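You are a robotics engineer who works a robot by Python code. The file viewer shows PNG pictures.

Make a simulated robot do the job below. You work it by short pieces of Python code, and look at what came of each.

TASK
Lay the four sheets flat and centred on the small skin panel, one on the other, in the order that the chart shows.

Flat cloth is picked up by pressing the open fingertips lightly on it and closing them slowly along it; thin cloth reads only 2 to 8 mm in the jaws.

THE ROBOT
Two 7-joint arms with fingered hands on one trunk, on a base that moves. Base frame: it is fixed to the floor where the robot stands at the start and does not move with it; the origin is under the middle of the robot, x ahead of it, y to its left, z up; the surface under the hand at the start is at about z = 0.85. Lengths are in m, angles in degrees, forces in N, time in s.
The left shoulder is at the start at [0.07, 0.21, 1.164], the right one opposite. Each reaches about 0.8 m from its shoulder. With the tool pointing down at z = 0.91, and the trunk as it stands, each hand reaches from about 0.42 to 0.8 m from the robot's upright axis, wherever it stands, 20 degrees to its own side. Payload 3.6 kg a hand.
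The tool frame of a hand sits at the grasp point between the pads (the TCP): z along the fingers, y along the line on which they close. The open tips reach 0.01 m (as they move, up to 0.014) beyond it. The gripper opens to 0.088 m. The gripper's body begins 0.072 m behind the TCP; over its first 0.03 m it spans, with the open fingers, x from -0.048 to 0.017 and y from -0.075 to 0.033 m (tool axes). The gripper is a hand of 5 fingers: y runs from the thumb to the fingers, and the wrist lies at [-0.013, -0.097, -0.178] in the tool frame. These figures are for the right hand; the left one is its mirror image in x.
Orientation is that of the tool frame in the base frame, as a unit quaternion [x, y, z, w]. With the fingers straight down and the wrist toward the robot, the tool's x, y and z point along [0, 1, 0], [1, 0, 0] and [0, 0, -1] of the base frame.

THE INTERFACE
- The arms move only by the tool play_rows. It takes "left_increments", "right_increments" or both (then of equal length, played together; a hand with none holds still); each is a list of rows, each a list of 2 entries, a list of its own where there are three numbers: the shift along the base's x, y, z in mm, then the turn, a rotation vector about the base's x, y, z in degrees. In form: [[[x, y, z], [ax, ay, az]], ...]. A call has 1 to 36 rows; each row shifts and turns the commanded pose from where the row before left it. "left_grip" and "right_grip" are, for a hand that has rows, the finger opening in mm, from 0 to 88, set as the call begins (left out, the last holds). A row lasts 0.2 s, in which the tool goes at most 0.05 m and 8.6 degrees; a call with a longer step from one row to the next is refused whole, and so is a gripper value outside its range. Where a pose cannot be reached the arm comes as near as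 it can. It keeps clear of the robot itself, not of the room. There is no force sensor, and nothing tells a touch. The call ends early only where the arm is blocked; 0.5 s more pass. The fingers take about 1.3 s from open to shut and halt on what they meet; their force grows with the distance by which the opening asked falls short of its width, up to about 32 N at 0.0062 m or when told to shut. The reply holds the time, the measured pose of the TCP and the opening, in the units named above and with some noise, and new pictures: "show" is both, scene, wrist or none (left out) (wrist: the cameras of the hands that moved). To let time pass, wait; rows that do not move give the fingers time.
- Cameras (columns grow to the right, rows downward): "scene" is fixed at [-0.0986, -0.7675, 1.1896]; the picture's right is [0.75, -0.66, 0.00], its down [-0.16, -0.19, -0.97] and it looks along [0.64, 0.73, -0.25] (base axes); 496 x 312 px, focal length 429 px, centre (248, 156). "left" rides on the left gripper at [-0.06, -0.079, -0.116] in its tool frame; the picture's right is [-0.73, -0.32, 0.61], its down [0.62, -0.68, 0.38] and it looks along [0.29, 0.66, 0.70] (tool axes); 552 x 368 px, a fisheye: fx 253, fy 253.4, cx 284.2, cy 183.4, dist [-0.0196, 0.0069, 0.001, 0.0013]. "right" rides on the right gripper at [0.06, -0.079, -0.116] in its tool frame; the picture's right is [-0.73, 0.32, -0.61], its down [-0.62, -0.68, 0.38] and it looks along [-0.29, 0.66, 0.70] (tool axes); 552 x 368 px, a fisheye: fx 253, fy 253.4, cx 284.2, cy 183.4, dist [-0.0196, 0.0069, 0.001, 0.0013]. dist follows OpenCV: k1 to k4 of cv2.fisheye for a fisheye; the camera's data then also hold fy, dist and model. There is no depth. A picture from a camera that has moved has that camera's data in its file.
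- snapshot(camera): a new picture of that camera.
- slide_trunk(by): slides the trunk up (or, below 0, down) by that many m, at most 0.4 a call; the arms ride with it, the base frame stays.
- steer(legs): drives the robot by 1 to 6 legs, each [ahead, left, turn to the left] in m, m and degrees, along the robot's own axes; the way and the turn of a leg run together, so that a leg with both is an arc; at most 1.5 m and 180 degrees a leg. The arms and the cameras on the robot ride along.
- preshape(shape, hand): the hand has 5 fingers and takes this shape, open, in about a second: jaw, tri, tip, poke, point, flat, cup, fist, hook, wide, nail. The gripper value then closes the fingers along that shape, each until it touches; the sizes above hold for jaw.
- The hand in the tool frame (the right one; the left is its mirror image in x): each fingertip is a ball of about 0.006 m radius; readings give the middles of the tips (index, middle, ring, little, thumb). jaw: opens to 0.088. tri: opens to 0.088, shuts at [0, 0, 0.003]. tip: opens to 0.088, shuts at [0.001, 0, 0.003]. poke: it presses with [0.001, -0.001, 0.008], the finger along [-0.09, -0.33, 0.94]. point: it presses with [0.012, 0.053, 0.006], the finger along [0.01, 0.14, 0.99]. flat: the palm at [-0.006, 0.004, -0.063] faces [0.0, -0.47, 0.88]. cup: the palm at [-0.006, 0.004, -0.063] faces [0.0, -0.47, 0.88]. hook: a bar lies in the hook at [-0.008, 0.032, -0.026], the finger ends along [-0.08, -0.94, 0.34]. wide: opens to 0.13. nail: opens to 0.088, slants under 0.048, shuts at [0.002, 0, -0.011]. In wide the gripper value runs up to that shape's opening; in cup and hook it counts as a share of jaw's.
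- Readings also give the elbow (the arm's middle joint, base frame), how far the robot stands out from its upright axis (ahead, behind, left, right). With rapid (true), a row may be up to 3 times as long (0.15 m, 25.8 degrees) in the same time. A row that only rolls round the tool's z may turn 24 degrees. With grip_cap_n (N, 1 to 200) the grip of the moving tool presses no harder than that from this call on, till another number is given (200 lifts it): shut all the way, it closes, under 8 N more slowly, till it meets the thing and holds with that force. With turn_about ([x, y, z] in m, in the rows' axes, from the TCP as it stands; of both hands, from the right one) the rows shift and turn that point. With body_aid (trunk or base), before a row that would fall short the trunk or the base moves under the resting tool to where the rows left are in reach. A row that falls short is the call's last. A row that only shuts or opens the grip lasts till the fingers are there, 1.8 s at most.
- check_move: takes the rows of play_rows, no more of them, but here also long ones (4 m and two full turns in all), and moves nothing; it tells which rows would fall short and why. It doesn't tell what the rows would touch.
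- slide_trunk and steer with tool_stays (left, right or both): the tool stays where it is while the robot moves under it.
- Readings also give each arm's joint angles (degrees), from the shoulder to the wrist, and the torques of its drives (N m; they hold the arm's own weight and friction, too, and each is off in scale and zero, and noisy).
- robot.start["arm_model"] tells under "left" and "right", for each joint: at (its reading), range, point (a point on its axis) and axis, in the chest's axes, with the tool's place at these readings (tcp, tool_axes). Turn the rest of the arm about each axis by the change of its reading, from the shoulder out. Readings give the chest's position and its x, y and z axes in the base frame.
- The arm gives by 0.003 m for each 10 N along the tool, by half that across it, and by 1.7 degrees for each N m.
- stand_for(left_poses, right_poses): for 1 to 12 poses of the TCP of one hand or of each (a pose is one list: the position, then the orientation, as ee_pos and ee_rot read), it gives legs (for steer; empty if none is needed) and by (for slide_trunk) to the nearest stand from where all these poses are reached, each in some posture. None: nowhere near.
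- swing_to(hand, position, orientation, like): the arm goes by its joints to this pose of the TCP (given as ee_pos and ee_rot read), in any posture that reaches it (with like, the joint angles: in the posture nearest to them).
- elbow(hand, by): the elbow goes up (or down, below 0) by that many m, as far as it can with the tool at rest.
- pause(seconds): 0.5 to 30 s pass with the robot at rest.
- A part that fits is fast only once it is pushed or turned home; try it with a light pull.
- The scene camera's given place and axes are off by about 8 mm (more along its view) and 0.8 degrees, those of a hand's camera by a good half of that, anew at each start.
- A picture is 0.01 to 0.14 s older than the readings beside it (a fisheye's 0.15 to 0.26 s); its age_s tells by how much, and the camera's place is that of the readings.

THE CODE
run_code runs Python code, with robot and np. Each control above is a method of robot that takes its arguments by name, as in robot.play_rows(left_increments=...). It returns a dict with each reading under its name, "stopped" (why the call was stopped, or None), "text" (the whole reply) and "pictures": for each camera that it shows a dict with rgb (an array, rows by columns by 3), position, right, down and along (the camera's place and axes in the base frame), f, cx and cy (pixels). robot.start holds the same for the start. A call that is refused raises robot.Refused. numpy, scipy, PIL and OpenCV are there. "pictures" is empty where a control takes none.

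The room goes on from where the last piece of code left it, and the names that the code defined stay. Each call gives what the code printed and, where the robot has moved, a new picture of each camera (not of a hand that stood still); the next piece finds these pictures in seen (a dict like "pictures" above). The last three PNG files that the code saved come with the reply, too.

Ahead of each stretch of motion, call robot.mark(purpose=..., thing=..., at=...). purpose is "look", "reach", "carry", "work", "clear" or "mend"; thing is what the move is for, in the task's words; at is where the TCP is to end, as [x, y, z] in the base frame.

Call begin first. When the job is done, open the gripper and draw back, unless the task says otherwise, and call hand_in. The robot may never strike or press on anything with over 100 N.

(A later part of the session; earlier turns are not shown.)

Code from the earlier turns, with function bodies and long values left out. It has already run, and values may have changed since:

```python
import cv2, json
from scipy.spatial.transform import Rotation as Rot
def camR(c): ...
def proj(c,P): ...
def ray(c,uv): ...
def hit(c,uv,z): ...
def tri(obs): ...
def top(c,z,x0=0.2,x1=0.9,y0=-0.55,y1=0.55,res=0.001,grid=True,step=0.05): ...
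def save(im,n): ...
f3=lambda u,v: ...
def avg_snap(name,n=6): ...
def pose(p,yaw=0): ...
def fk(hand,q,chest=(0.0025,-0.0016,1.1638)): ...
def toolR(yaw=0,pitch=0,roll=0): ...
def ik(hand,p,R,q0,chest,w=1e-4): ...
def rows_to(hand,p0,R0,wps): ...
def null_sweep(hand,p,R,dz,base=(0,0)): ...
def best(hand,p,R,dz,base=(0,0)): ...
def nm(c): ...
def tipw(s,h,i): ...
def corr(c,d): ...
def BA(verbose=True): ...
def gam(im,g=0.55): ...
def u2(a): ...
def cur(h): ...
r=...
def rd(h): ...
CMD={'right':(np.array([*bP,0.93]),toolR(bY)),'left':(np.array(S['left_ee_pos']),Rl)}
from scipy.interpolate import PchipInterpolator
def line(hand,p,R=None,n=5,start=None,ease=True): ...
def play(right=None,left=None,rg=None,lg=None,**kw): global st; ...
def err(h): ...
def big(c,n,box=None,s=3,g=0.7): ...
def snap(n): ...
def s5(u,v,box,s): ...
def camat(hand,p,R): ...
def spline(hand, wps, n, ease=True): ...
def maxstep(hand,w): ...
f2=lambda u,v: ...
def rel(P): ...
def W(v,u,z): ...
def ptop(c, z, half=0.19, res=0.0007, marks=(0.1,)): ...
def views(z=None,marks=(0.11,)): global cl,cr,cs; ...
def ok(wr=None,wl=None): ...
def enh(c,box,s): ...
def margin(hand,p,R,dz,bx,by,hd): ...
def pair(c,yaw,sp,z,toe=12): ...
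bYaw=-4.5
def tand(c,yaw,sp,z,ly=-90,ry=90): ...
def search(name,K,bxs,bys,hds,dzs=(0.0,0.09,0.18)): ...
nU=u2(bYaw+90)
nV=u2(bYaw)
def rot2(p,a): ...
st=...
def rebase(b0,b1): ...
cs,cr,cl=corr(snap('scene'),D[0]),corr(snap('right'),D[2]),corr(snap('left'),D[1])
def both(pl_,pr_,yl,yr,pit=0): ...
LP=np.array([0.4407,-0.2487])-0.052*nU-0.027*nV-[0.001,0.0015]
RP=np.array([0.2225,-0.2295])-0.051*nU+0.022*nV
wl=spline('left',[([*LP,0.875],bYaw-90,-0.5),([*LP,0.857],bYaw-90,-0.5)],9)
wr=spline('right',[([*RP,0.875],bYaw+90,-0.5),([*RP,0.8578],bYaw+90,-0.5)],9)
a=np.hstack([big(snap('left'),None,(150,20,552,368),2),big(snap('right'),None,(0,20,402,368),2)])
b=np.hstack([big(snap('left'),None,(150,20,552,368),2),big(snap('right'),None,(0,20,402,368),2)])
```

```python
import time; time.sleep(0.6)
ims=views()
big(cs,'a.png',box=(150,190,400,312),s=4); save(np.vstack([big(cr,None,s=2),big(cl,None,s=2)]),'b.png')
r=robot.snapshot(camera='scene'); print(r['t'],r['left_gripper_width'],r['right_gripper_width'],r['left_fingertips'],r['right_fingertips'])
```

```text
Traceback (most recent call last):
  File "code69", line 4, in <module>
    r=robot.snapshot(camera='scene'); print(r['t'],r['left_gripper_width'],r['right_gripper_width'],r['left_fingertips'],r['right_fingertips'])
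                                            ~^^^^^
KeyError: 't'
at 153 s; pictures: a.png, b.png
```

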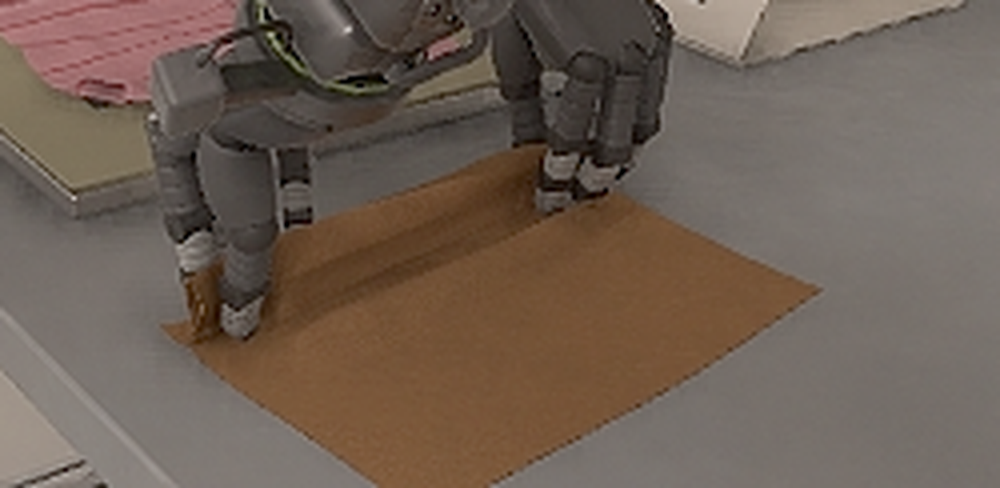

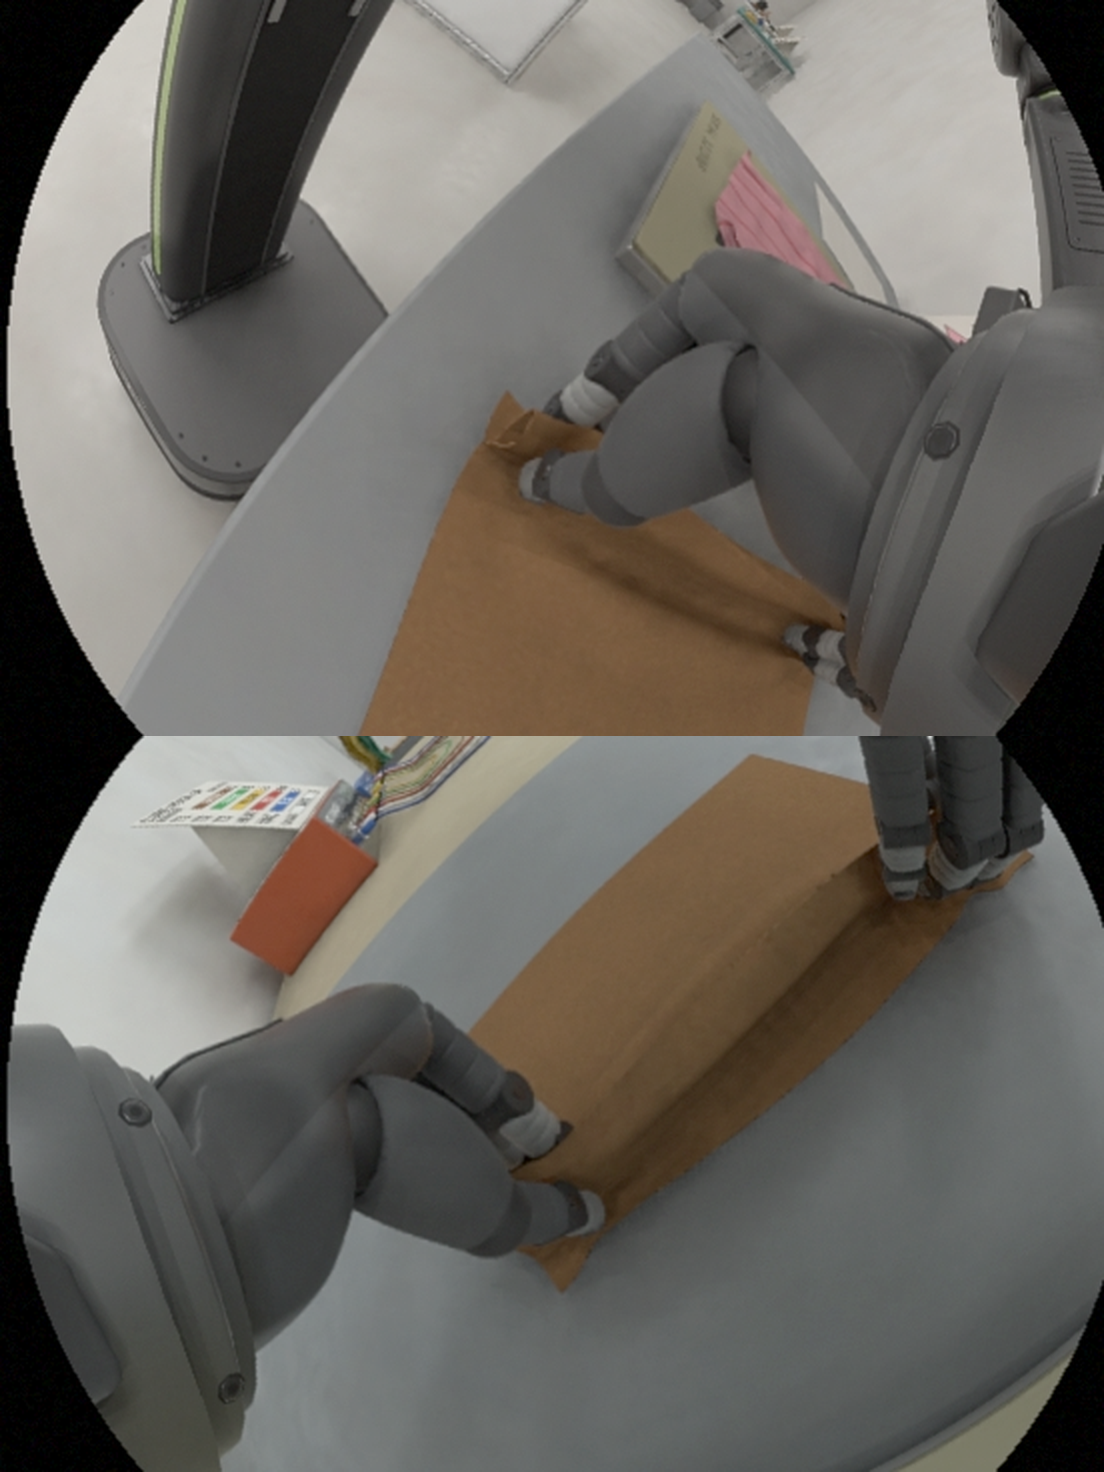

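```python
outs=[]
for c,box in ((cr,(200,150,460,368)),(cl,(220,30,540,300)),(cs,(170,200,340,300))):
    s=4 if c is not cs else 6
    im=big(c,None,box=box,s=s).copy()
    for h in('right','left'):
        for i in range(5):
            uv=proj(c,tipw(st,h,i)); q=((uv-box[:2]+0.5)*s).astype(int)
            cv2.circle(im,tuple(map(int,q)),5,(0,255,0) if i<4 else (255,0,0),2)
    outs.append(im)
save(outs[0],'a.png');save(outs[1],'b.png');save(outs[2],'c.png')
r=robot.snapshot(camera='scene'); print(r.keys()); print(r['text'])
```

```text
dict_keys(['stopped', 'text', 'taken', 'pictures'])
taken
at 153 s; pictures: a.png, b.png, c.png
```

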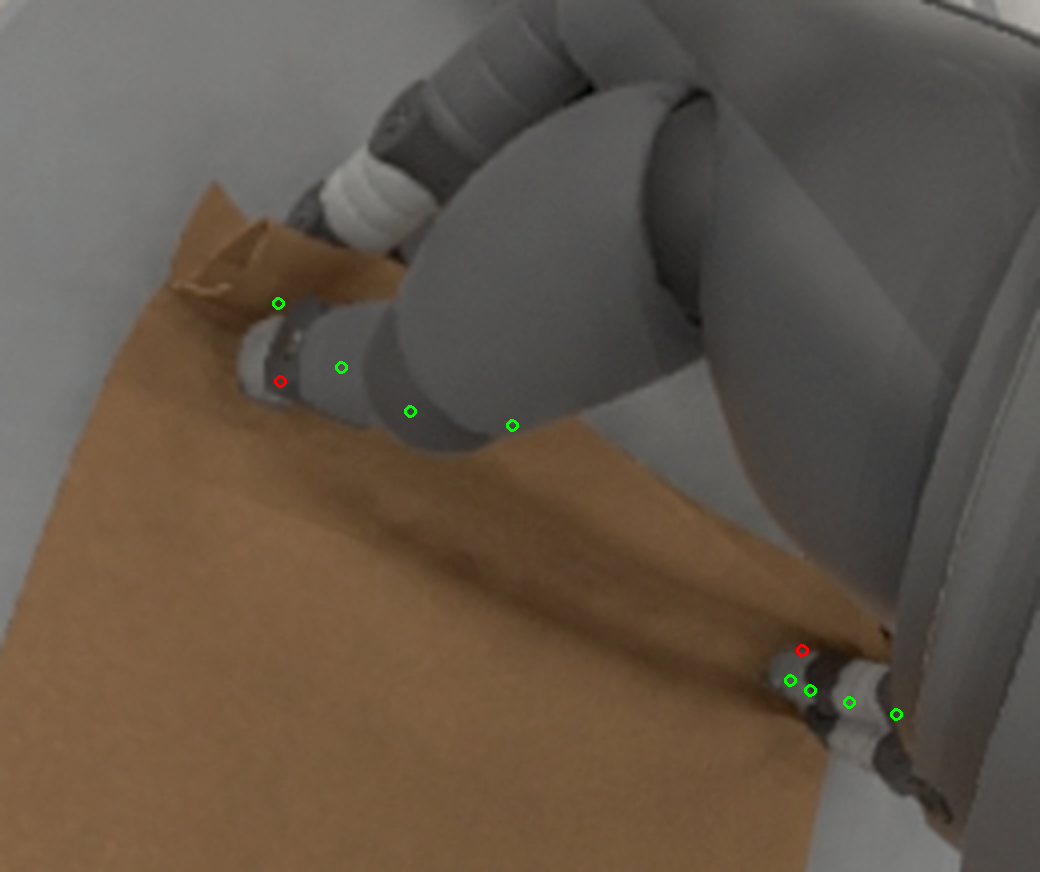

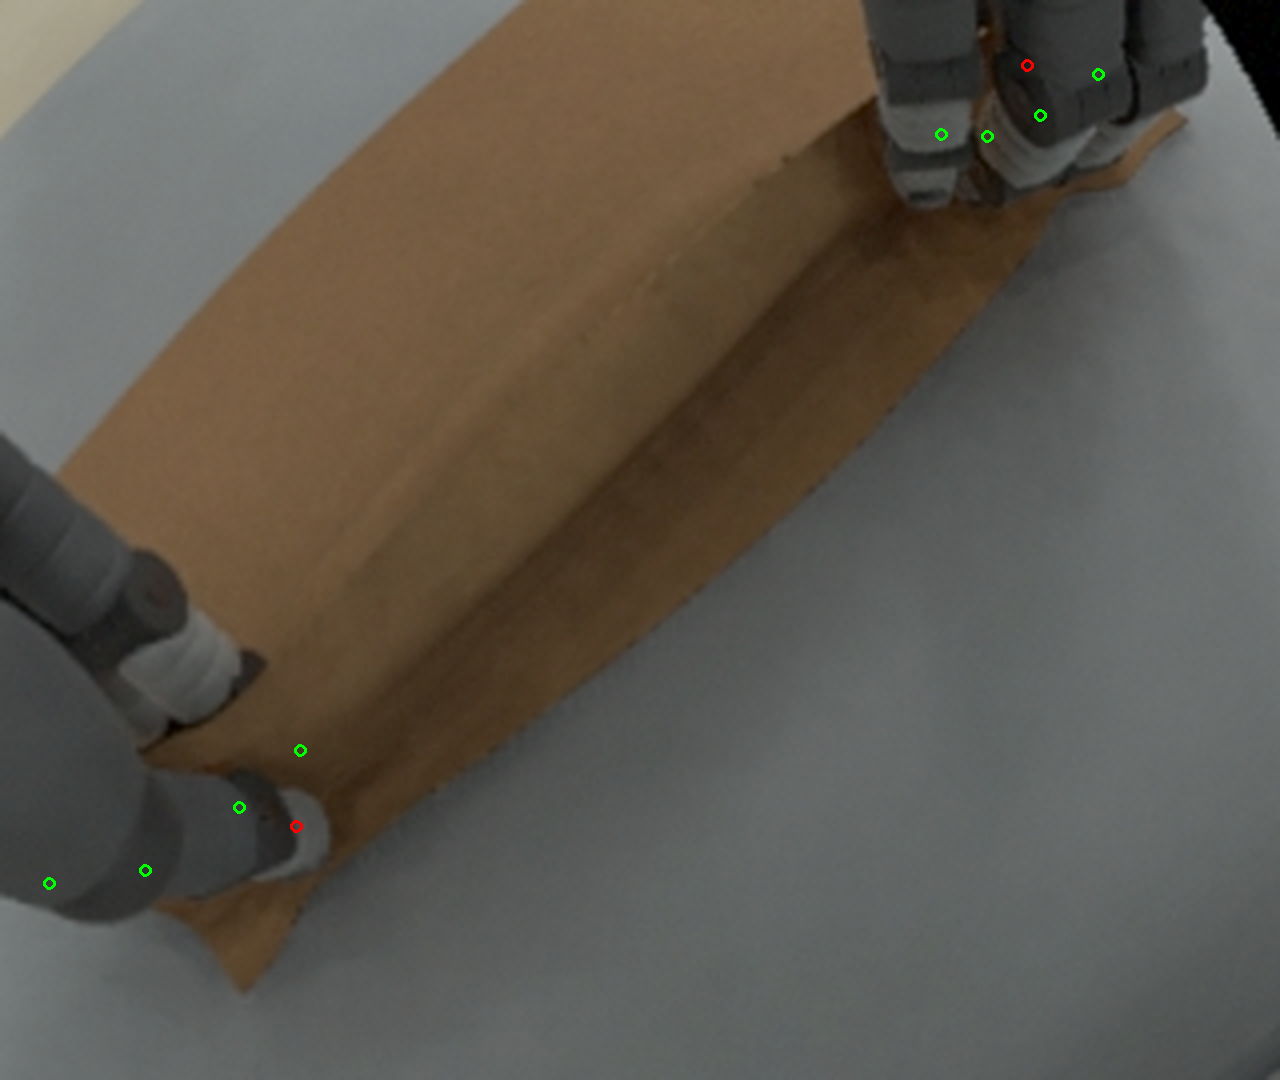

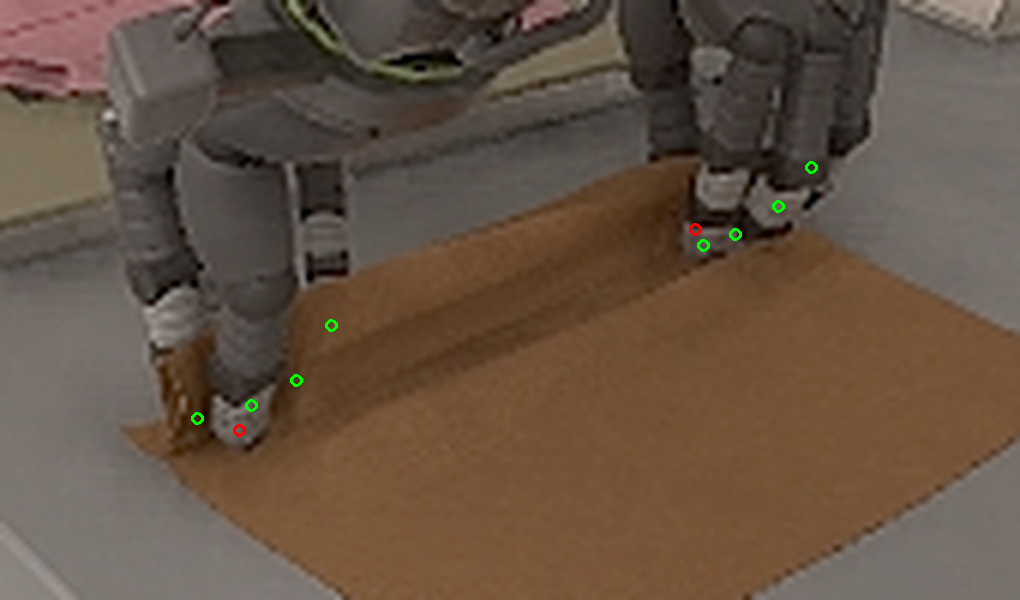

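```python
robot.mark(purpose='carry',thing='brown release cloth',at=W(-0.089,0.08,0.88))
wl=spline('left',[([*(LP-0.002*nU),0.877],-94.5,0),([*(LP-0.015*nU),0.915],-94.5,0)],5)
wr=spline('right',[([*(RP-0.002*nU),0.877],85.5,0),([*(RP-0.015*nU),0.915],85.5,0)],5)
if ok(wr,wl): play(right=wr,left=wl)
err('right');err('left')
ims=views()
big(cs,'a.png',box=(150,150,400,312),s=4); save(np.vstack([big(cr,None,s=2),big(cl,None,s=2)]),'b.png')
```

```text
every row is in reach
right t 154.3 cmd [ 0.2393 -0.297   0.915 ] err mm [ 0.8 -1.6  1.5] rot [ 0.2 -0.4 -0.2] w 0.0001 tau [8.61, 3.57, 4.0, 2.0, 0.37, -0.07, 0.07]
   tips [[4.0, 1.3, 2.9], [-10.7, -0.7, 3.4], [-23.3, -2.0, -0.1], [-35.9, 0.6, -10.4], [-1.8, -9.4, 3.1]] lowest z [np.float64(0.9076), np.float64(0.9072), np.float64(0.9107), np.float64(0.9211), np.float64(0.9074)]
left t 154.3 cmd [ 0.4075 -0.3149  0.915 ] err mm [1.4 1.3 1.3] rot [0.1 0.2 0. ] w 0.0001 tau [18.41, -3.84, 3.26, 2.34, 0.24, 0.17, -0.04]
   tips [[-6.8, 0.1, 2.9], [6.5, -0.9, 3.6], [24.3, -1.9, 0.1], [35.4, 0.0, -9.9], [-1.1, -9.8, 3.3]] lowest z [np.float64(0.9074), np.float64(0.9067), np.float64(0.9101), np.float64(0.9201), np.float64(0.907)]
at 154 s; pictures: scene, right, left, a.png, b.png
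```

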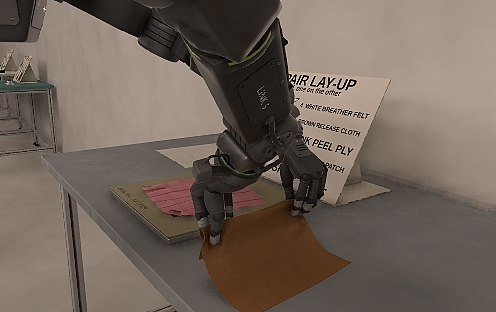

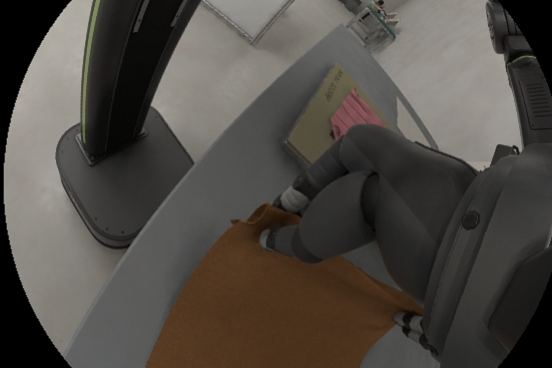

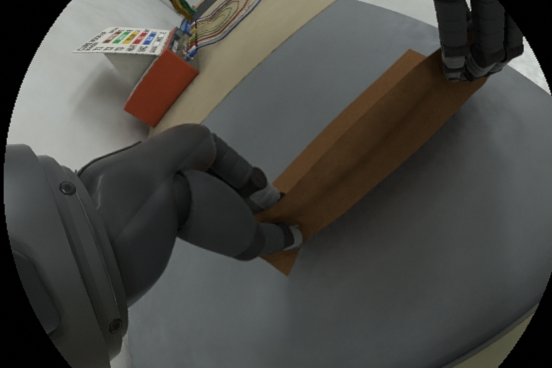

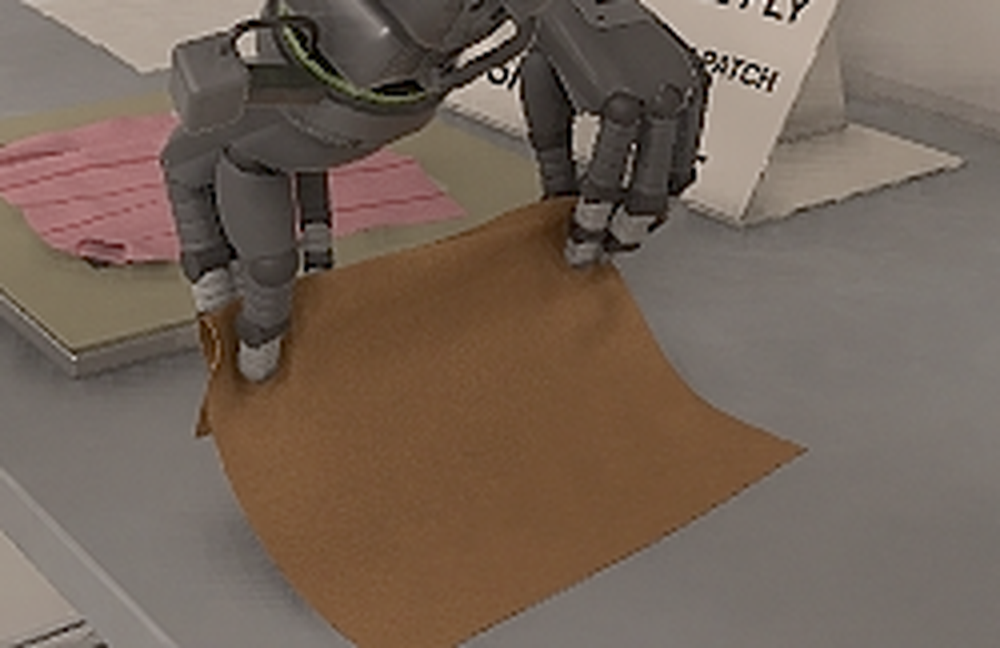

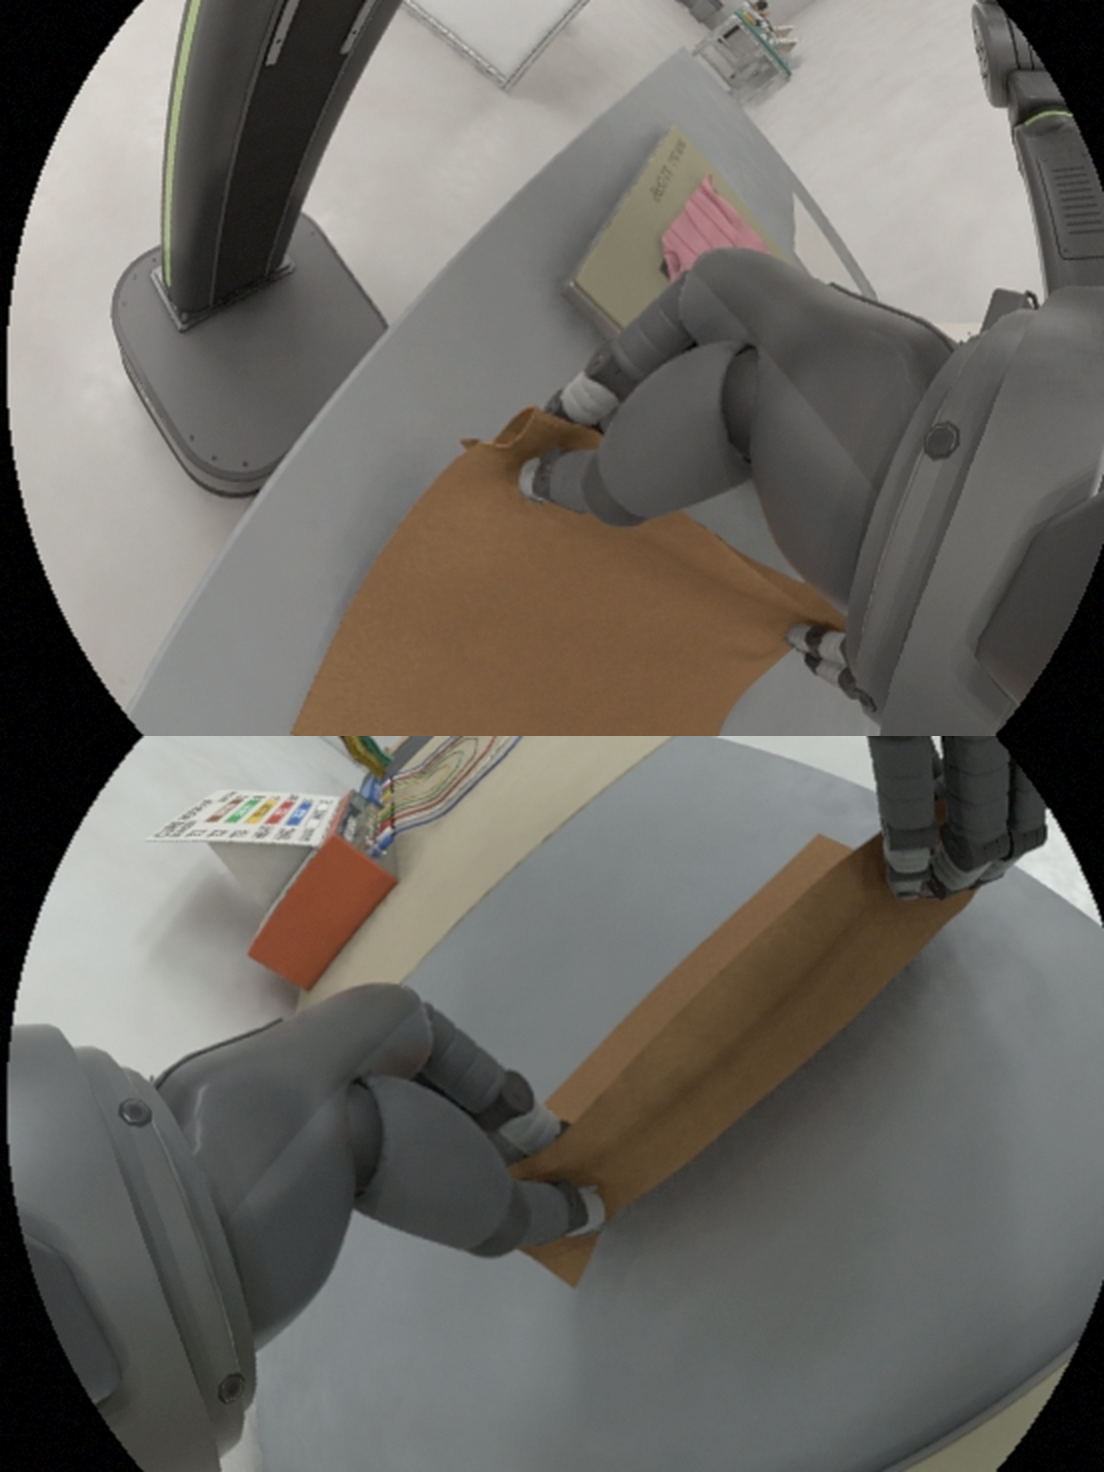

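```python
OFF={'left':np.r_[(LP-RP)/2,0],'right':np.r_[(RP-LP)/2,0]}
YAW0={'left':-94.5,'right':85.5}
PAIR=np.r_[(CMD['left'][0]+CMD['right'][0])/2,0.0]
def pairpath(keys,n,ease=True,start=None):
    K=np.array([PAIR if start is None else start]+[np.r_[k[0],k[1]] for k in keys])
    d=np.diff(K,axis=0); s=np.r_[0,np.cumsum(np.sqrt((d[:,:3]**2).sum(1)+(d[:,3]*0.004)**2)+1e-6)]
    f=PchipInterpolator(s/s[-1],K) if len(K)>2 else (lambda t:K[0]+(K[1]-K[0])*t)
    ts=np.arange(1,n+1)/n
    if ease: ts=0.4*ts+0.6*(1-np.cos(np.pi*ts))/2
    out={}
    for h in OFF:
        out[h]=[(f(t)[:3]+Rot.from_euler('z',f(t)[3],degrees=True).apply(OFF[h]),toolR(YAW0[h]+f(t)[3])) for t in ts]
    return out['right'],out['left'],K[-1]
M=(LP+RP)/2
wr,wl,end=pairpath([([*(M-0.04*nU+[0.003,0]),0.96],0),([*(M-0.03*nU+[0.025,0]),1.03],-0.5),([*(M+0.06*nU+[0.06,0]),1.055],-1.3),(W(-0.0025,-0.115,1.05),-2.3)],16)
print(maxstep('right',wr),maxstep('left',wl))
if ok(wr,wl):
    play(right=wr,left=wl); PAIR=end
err('right');err('left')
time.sleep(1.0)
ims=views()
big(cs,'a.png',box=(80,60,380,280),s=4); save(np.vstack([big(cr,None,s=2),big(cl,None,s=2)]),'b.png')
```

```text
(np.float64(30.8), np.float64(0.2)) (np.float64(30.2), np.float64(0.2))
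every row is in reach
right t 158.5 cmd [ 0.3238 -0.1291  1.05  ] err mm [ 1.6  0.2 -0.1] rot [ 0.2 -0.   0.4] w 0.0001 tau [11.25, 0.62, 5.36, 1.48, 0.19, 0.4, 0.08]
   tips [[4.0, 1.3, 2.9], [-10.7, -0.7, 3.4], [-23.3, -2.0, -0.1], [-35.9, 0.6, -10.4], [-1.8, -9.4, 3.1]] lowest z [np.float64(1.041), np.float64(1.0405), np.float64(1.044), np.float64(1.0543), np.float64(1.0408)]
left t 158.5 cmd [ 0.4912 -0.1537  1.05  ] err mm [2.  3.8 0.1] rot [-0.2  0.1  0.3] w 0.0001 tau [17.0, 0.23, 3.88, 2.64, 0.2, 0.25, 0.09]
   tips [[-6.8, 0.1, 2.9], [6.5, -0.9, 3.6], [24.3, -1.9, 0.1], [35.4, 0.0, -9.9], [-1.1, -9.8, 3.3]] lowest z [np.float64(1.0412), np.float64(1.0405), np.float64(1.0439), np.float64(1.0539), np.float64(1.0408)]
at 159 s; pictures: scene, right, left, a.png, b.png
```

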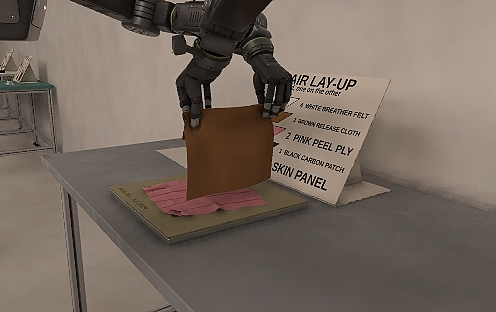

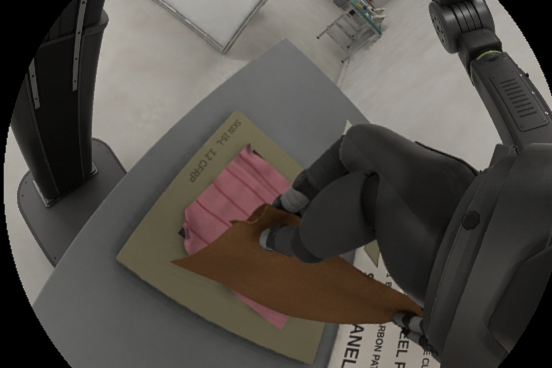

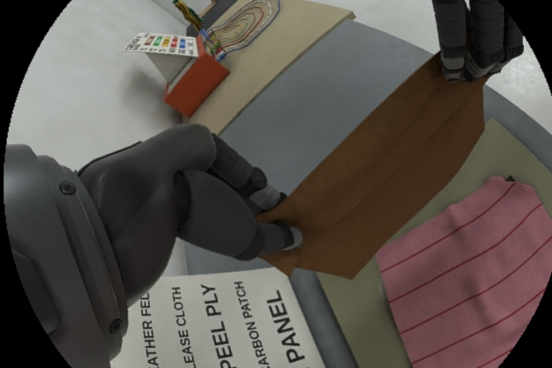

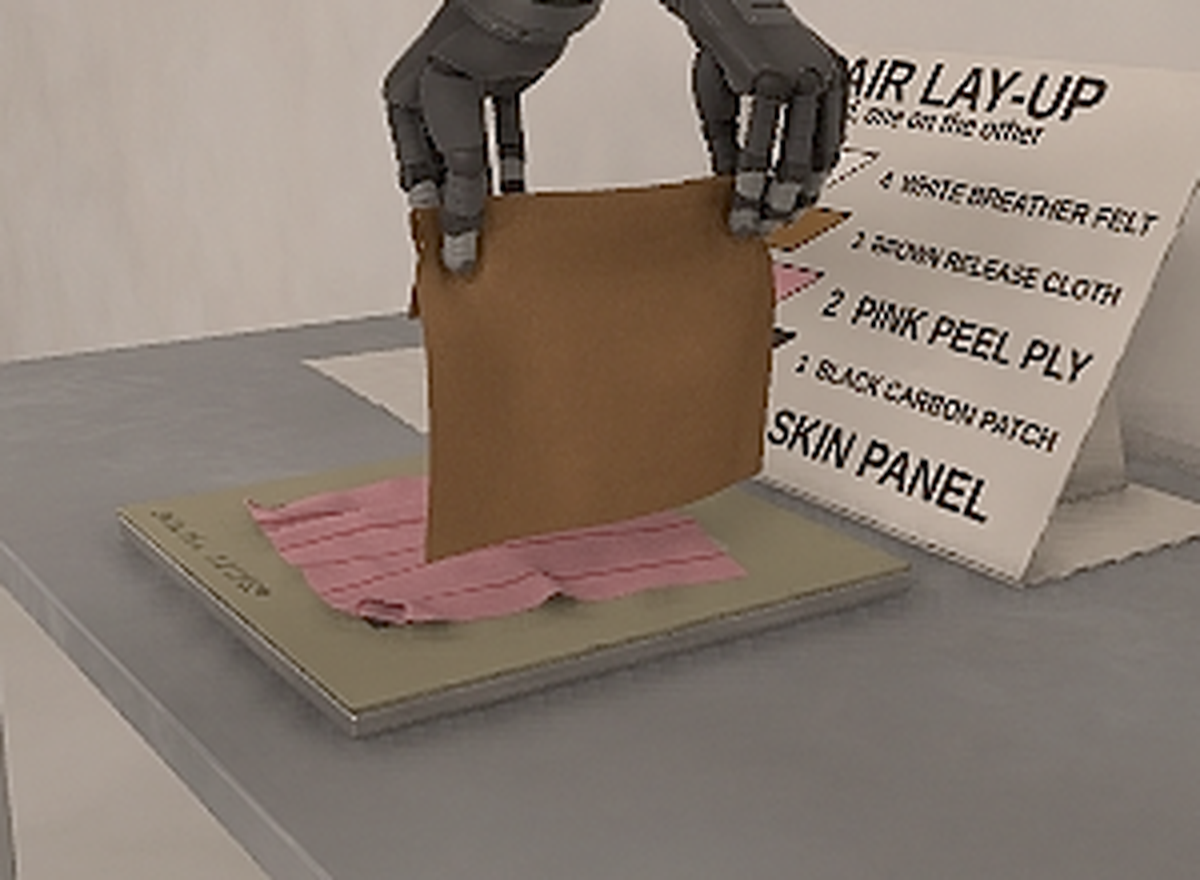

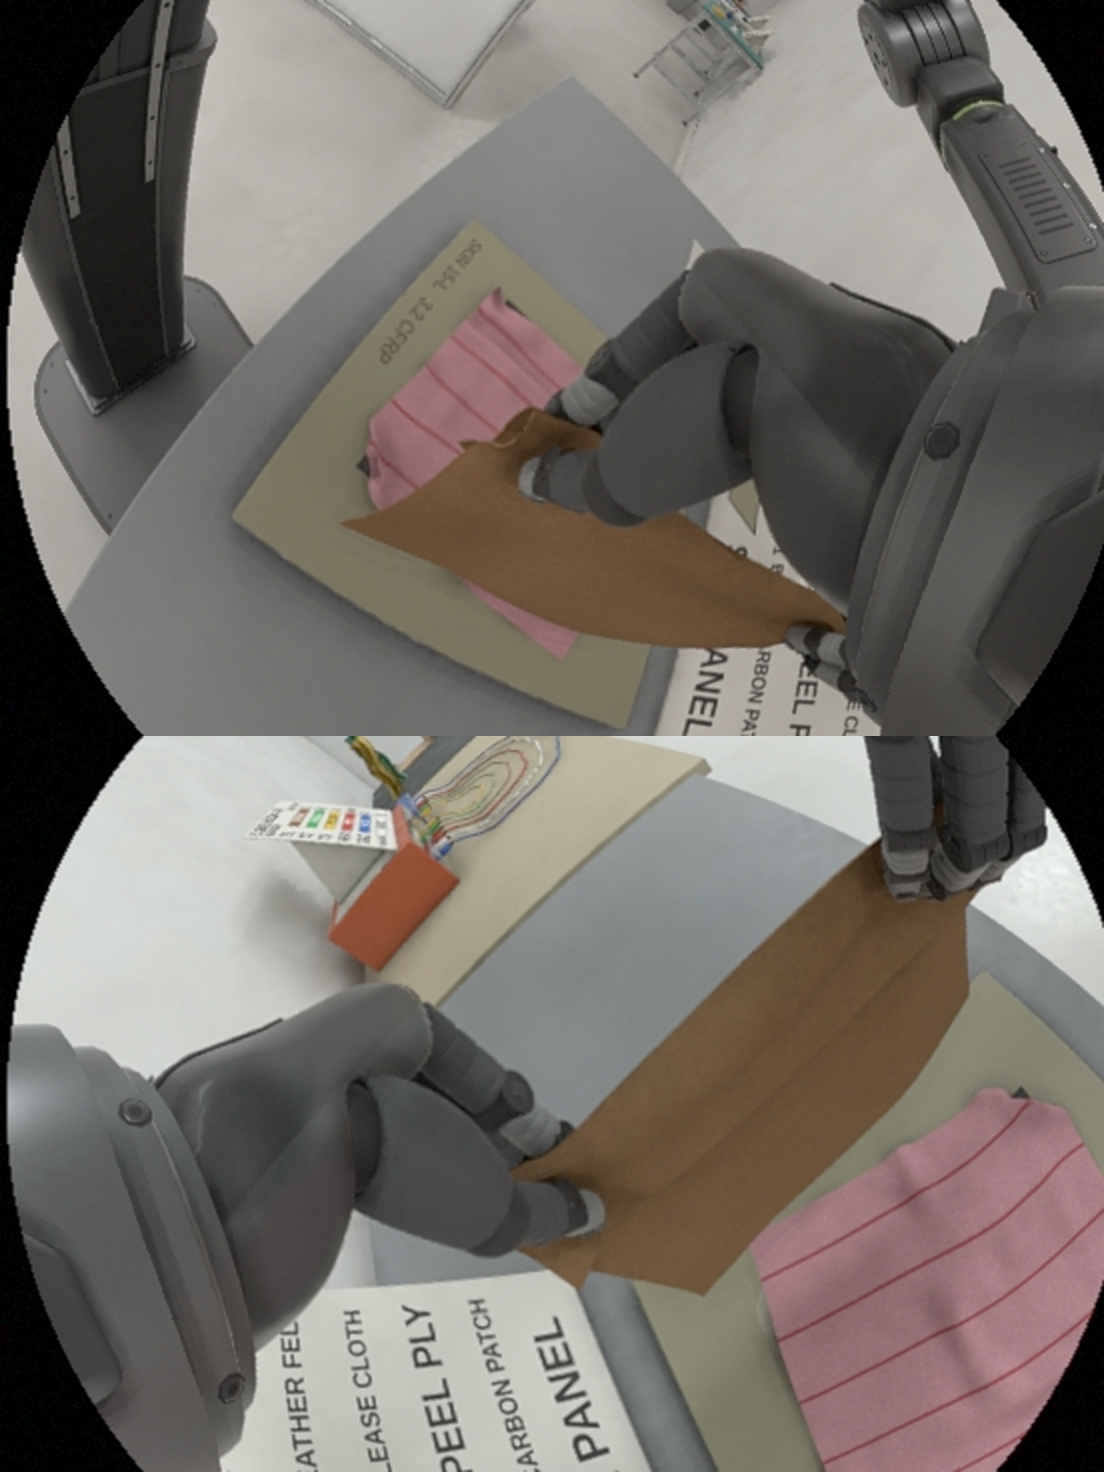

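```python
B=(80,60)
z0=(0,0)
Pn,r=tri([(cs,s5(427,563,B,4)),(cr,s5(341,523,z0,2)),(cl,s5(968,256,z0,2))]);print('near bottom',rel(Pn),r)
Pf,r=tri([(cs,s5(762,470,B,4)),(cl,s5(704,559,z0,2))]);print('far bottom',rel(Pf),r,np.linalg.norm(Pf-Pn))
Pq,r=tri([(cs,s5(411,318,B,4)),(cr,s5(460,441,z0,2))]);print('flap near',rel(Pq),r)
for h in('right','left'): print(h,rel(cur(h)[0]),[rel(tipw(st,h,i)) for i in (0,1,4)])
# mid bottom
for uv in [(560,527),(660,507)]:
    d=ray(cs,s5(*uv,B,4)); 
    for z in (0.90,0.905,0.91): print(uv,z,rel(hit(cs,s5(*uv,B,4),z)))
save(np.hstack(ims),'a.png')
```

```text
near bottom [-0.109  -0.1357  0.916 ] [array([ 0.4, -0.4]), array([-0.7,  2. ]), array([2. , 0.7])]
far bottom [ 0.105  -0.1006  0.9126] [array([ 0.4, -0.2]), array([ 0.8, -0. ])] 0.21685415253552445
flap near [-0.1036 -0.1121  1.0214] [array([-0.7,  0. ]), array([0.9, 1.6])]
right [-0.0855 -0.1123  1.0499] [array([-0.0895, -0.1111,  1.047 ]), array([-0.0748, -0.113 ,  1.0465]), array([-0.0836, -0.1217,  1.0468])]
left [ 0.0836 -0.1133  1.0501] [array([ 0.0768, -0.1135,  1.0472]), array([ 0.0901, -0.1124,  1.0465]), array([ 0.0825, -0.1035,  1.0468])]
(560, 527) 0.9 [-0.0136 -0.0892  0.9   ]
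(560, 527) 0.905 [-0.0209 -0.1014  0.905 ]
(560, 527) 0.91 [-0.0281 -0.1137  0.91  ]
(660, 507) 0.9 [ 0.0454 -0.0909  0.9   ]
(660, 507) 0.905 [ 0.0371 -0.1032  0.905 ]
(660, 507) 0.91 [ 0.0287 -0.1154  0.91  ]
at 159 s; pictures: a.png
```

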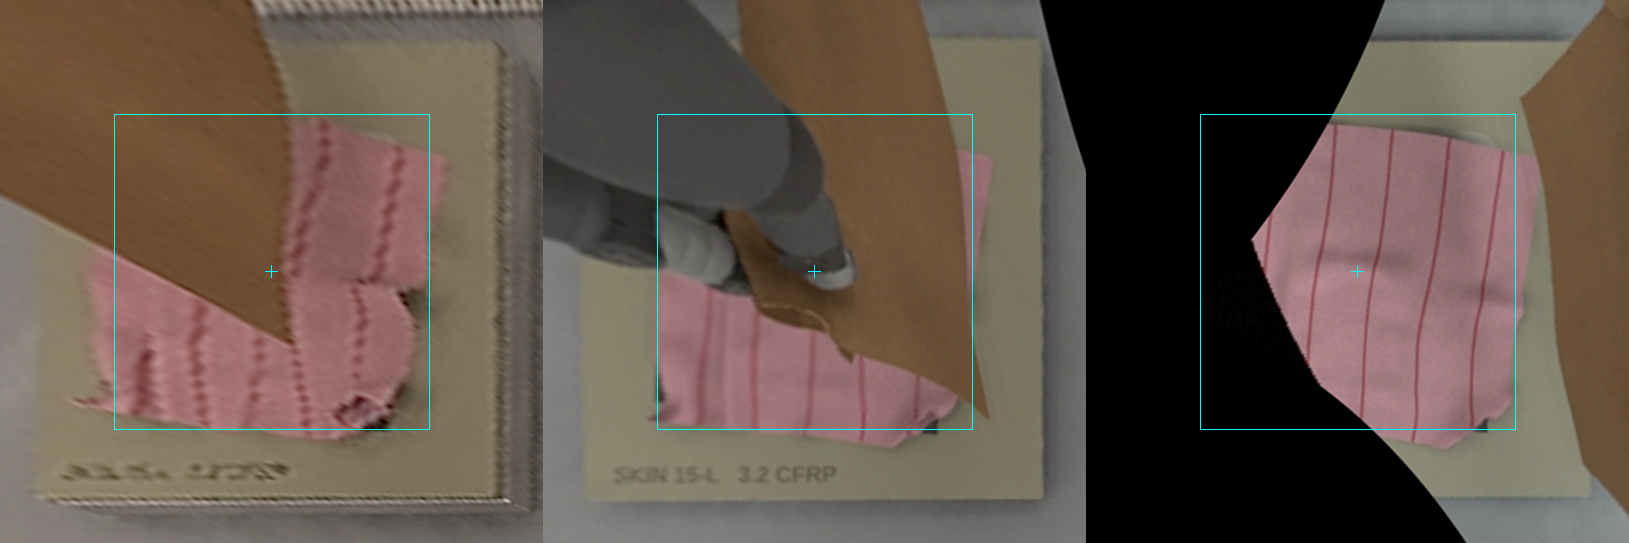

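```python
def pairpath(keys,n,ease=True):
    # keys: (mid xyz, dyaw, tilt); tilt>0: the fingertips point outward (+U)
    K=np.array([np.r_[PAIR,0][:5]]+[np.r_[k[0],k[1],(k[2] if len(k)>2 else 0)] for k in keys])
    d=np.diff(K,axis=0); s=np.r_[0,np.cumsum(np.sqrt((d[:,:3]**2).sum(1)+((d[:,3:]*0.002)**2).sum(1))+1e-6)]
    f=PchipInterpolator(s/s[-1],K) if len(K)>2 else (lambda t:K[0]+(K[1]-K[0])*t)
    ts=np.arange(1,n+1)/n
    if ease: ts=0.4*ts+0.6*(1-np.cos(np.pi*ts))/2
    out={}
    for h in OFF:
        out[h]=[(f(t)[:3]+Rot.from_euler('z',f(t)[3],degrees=True).apply(OFF[h]),toolR(YAW0[h]+f(t)[3],TS[h]*f(t)[4])) for t in ts]
    return out['right'],out['left'],K[-1]
TS={'right':-1,'left':1}
v0=-0.002
wr,wl,end=pairpath([(W(v0,-0.119,1.012),-7),(W(v0,-0.108,0.999),-7),(W(v0,-0.078,0.982),-6.5),(W(v0,-0.049,0.957),-6),(W(v0,-0.027,0.935),-5.5)],15)
print(maxstep('right',wr),maxstep('left',wl))
if ok(wr,wl):
    play(right=wr,left=wl); PAIR=end
err('right');err('left')
time.sleep(0.7)
ims=views()
big(cs,'a.png',box=(100,110,330,260),s=5); save(np.vstack([big(cr,None,s=2),big(cl,None,s=2)]),'b.png'); save(np.hstack(ims),'c.png')
```

```text
(np.float64(14.3), np.float64(1.3)) (np.float64(14.9), np.float64(1.3))
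every row is in reach
right t 163.2 cmd [ 0.3355 -0.0371  0.935 ] err mm [ 1.2 -0.8  0.6] rot [0.  0.  0.1] w 0.0001 tau [11.6, -0.49, 5.05, 2.91, 0.11, 0.42, 0.15]
   tips [[4.0, 1.3, 2.9], [-10.7, -0.7, 3.4], [-23.3, -2.0, -0.1], [-35.9, 0.6, -10.4], [-1.8, -9.4, 3.1]] lowest z [np.float64(0.9267), np.float64(0.9262), np.float64(0.9297), np.float64(0.94), np.float64(0.9265)]
left t 163.2 cmd [ 0.5013 -0.071   0.935 ] err mm [2.6 2.4 0.1] rot [-0.1 -0.1  0.4] w 0.0001 tau [16.31, 3.05, 3.69, 3.72, 0.33, 0.2, 0.02]
   tips [[-6.8, 0.1, 2.9], [6.5, -0.9, 3.6], [24.3, -1.9, 0.1], [35.4, 0.0, -9.9], [-1.1, -9.8, 3.3]] lowest z [np.float64(0.9262), np.float64(0.9255), np.float64(0.929), np.float64(0.9391), np.float64(0.9258)]
at 163 s; pictures: scene, right, left, a.png, b.png, c.png
```

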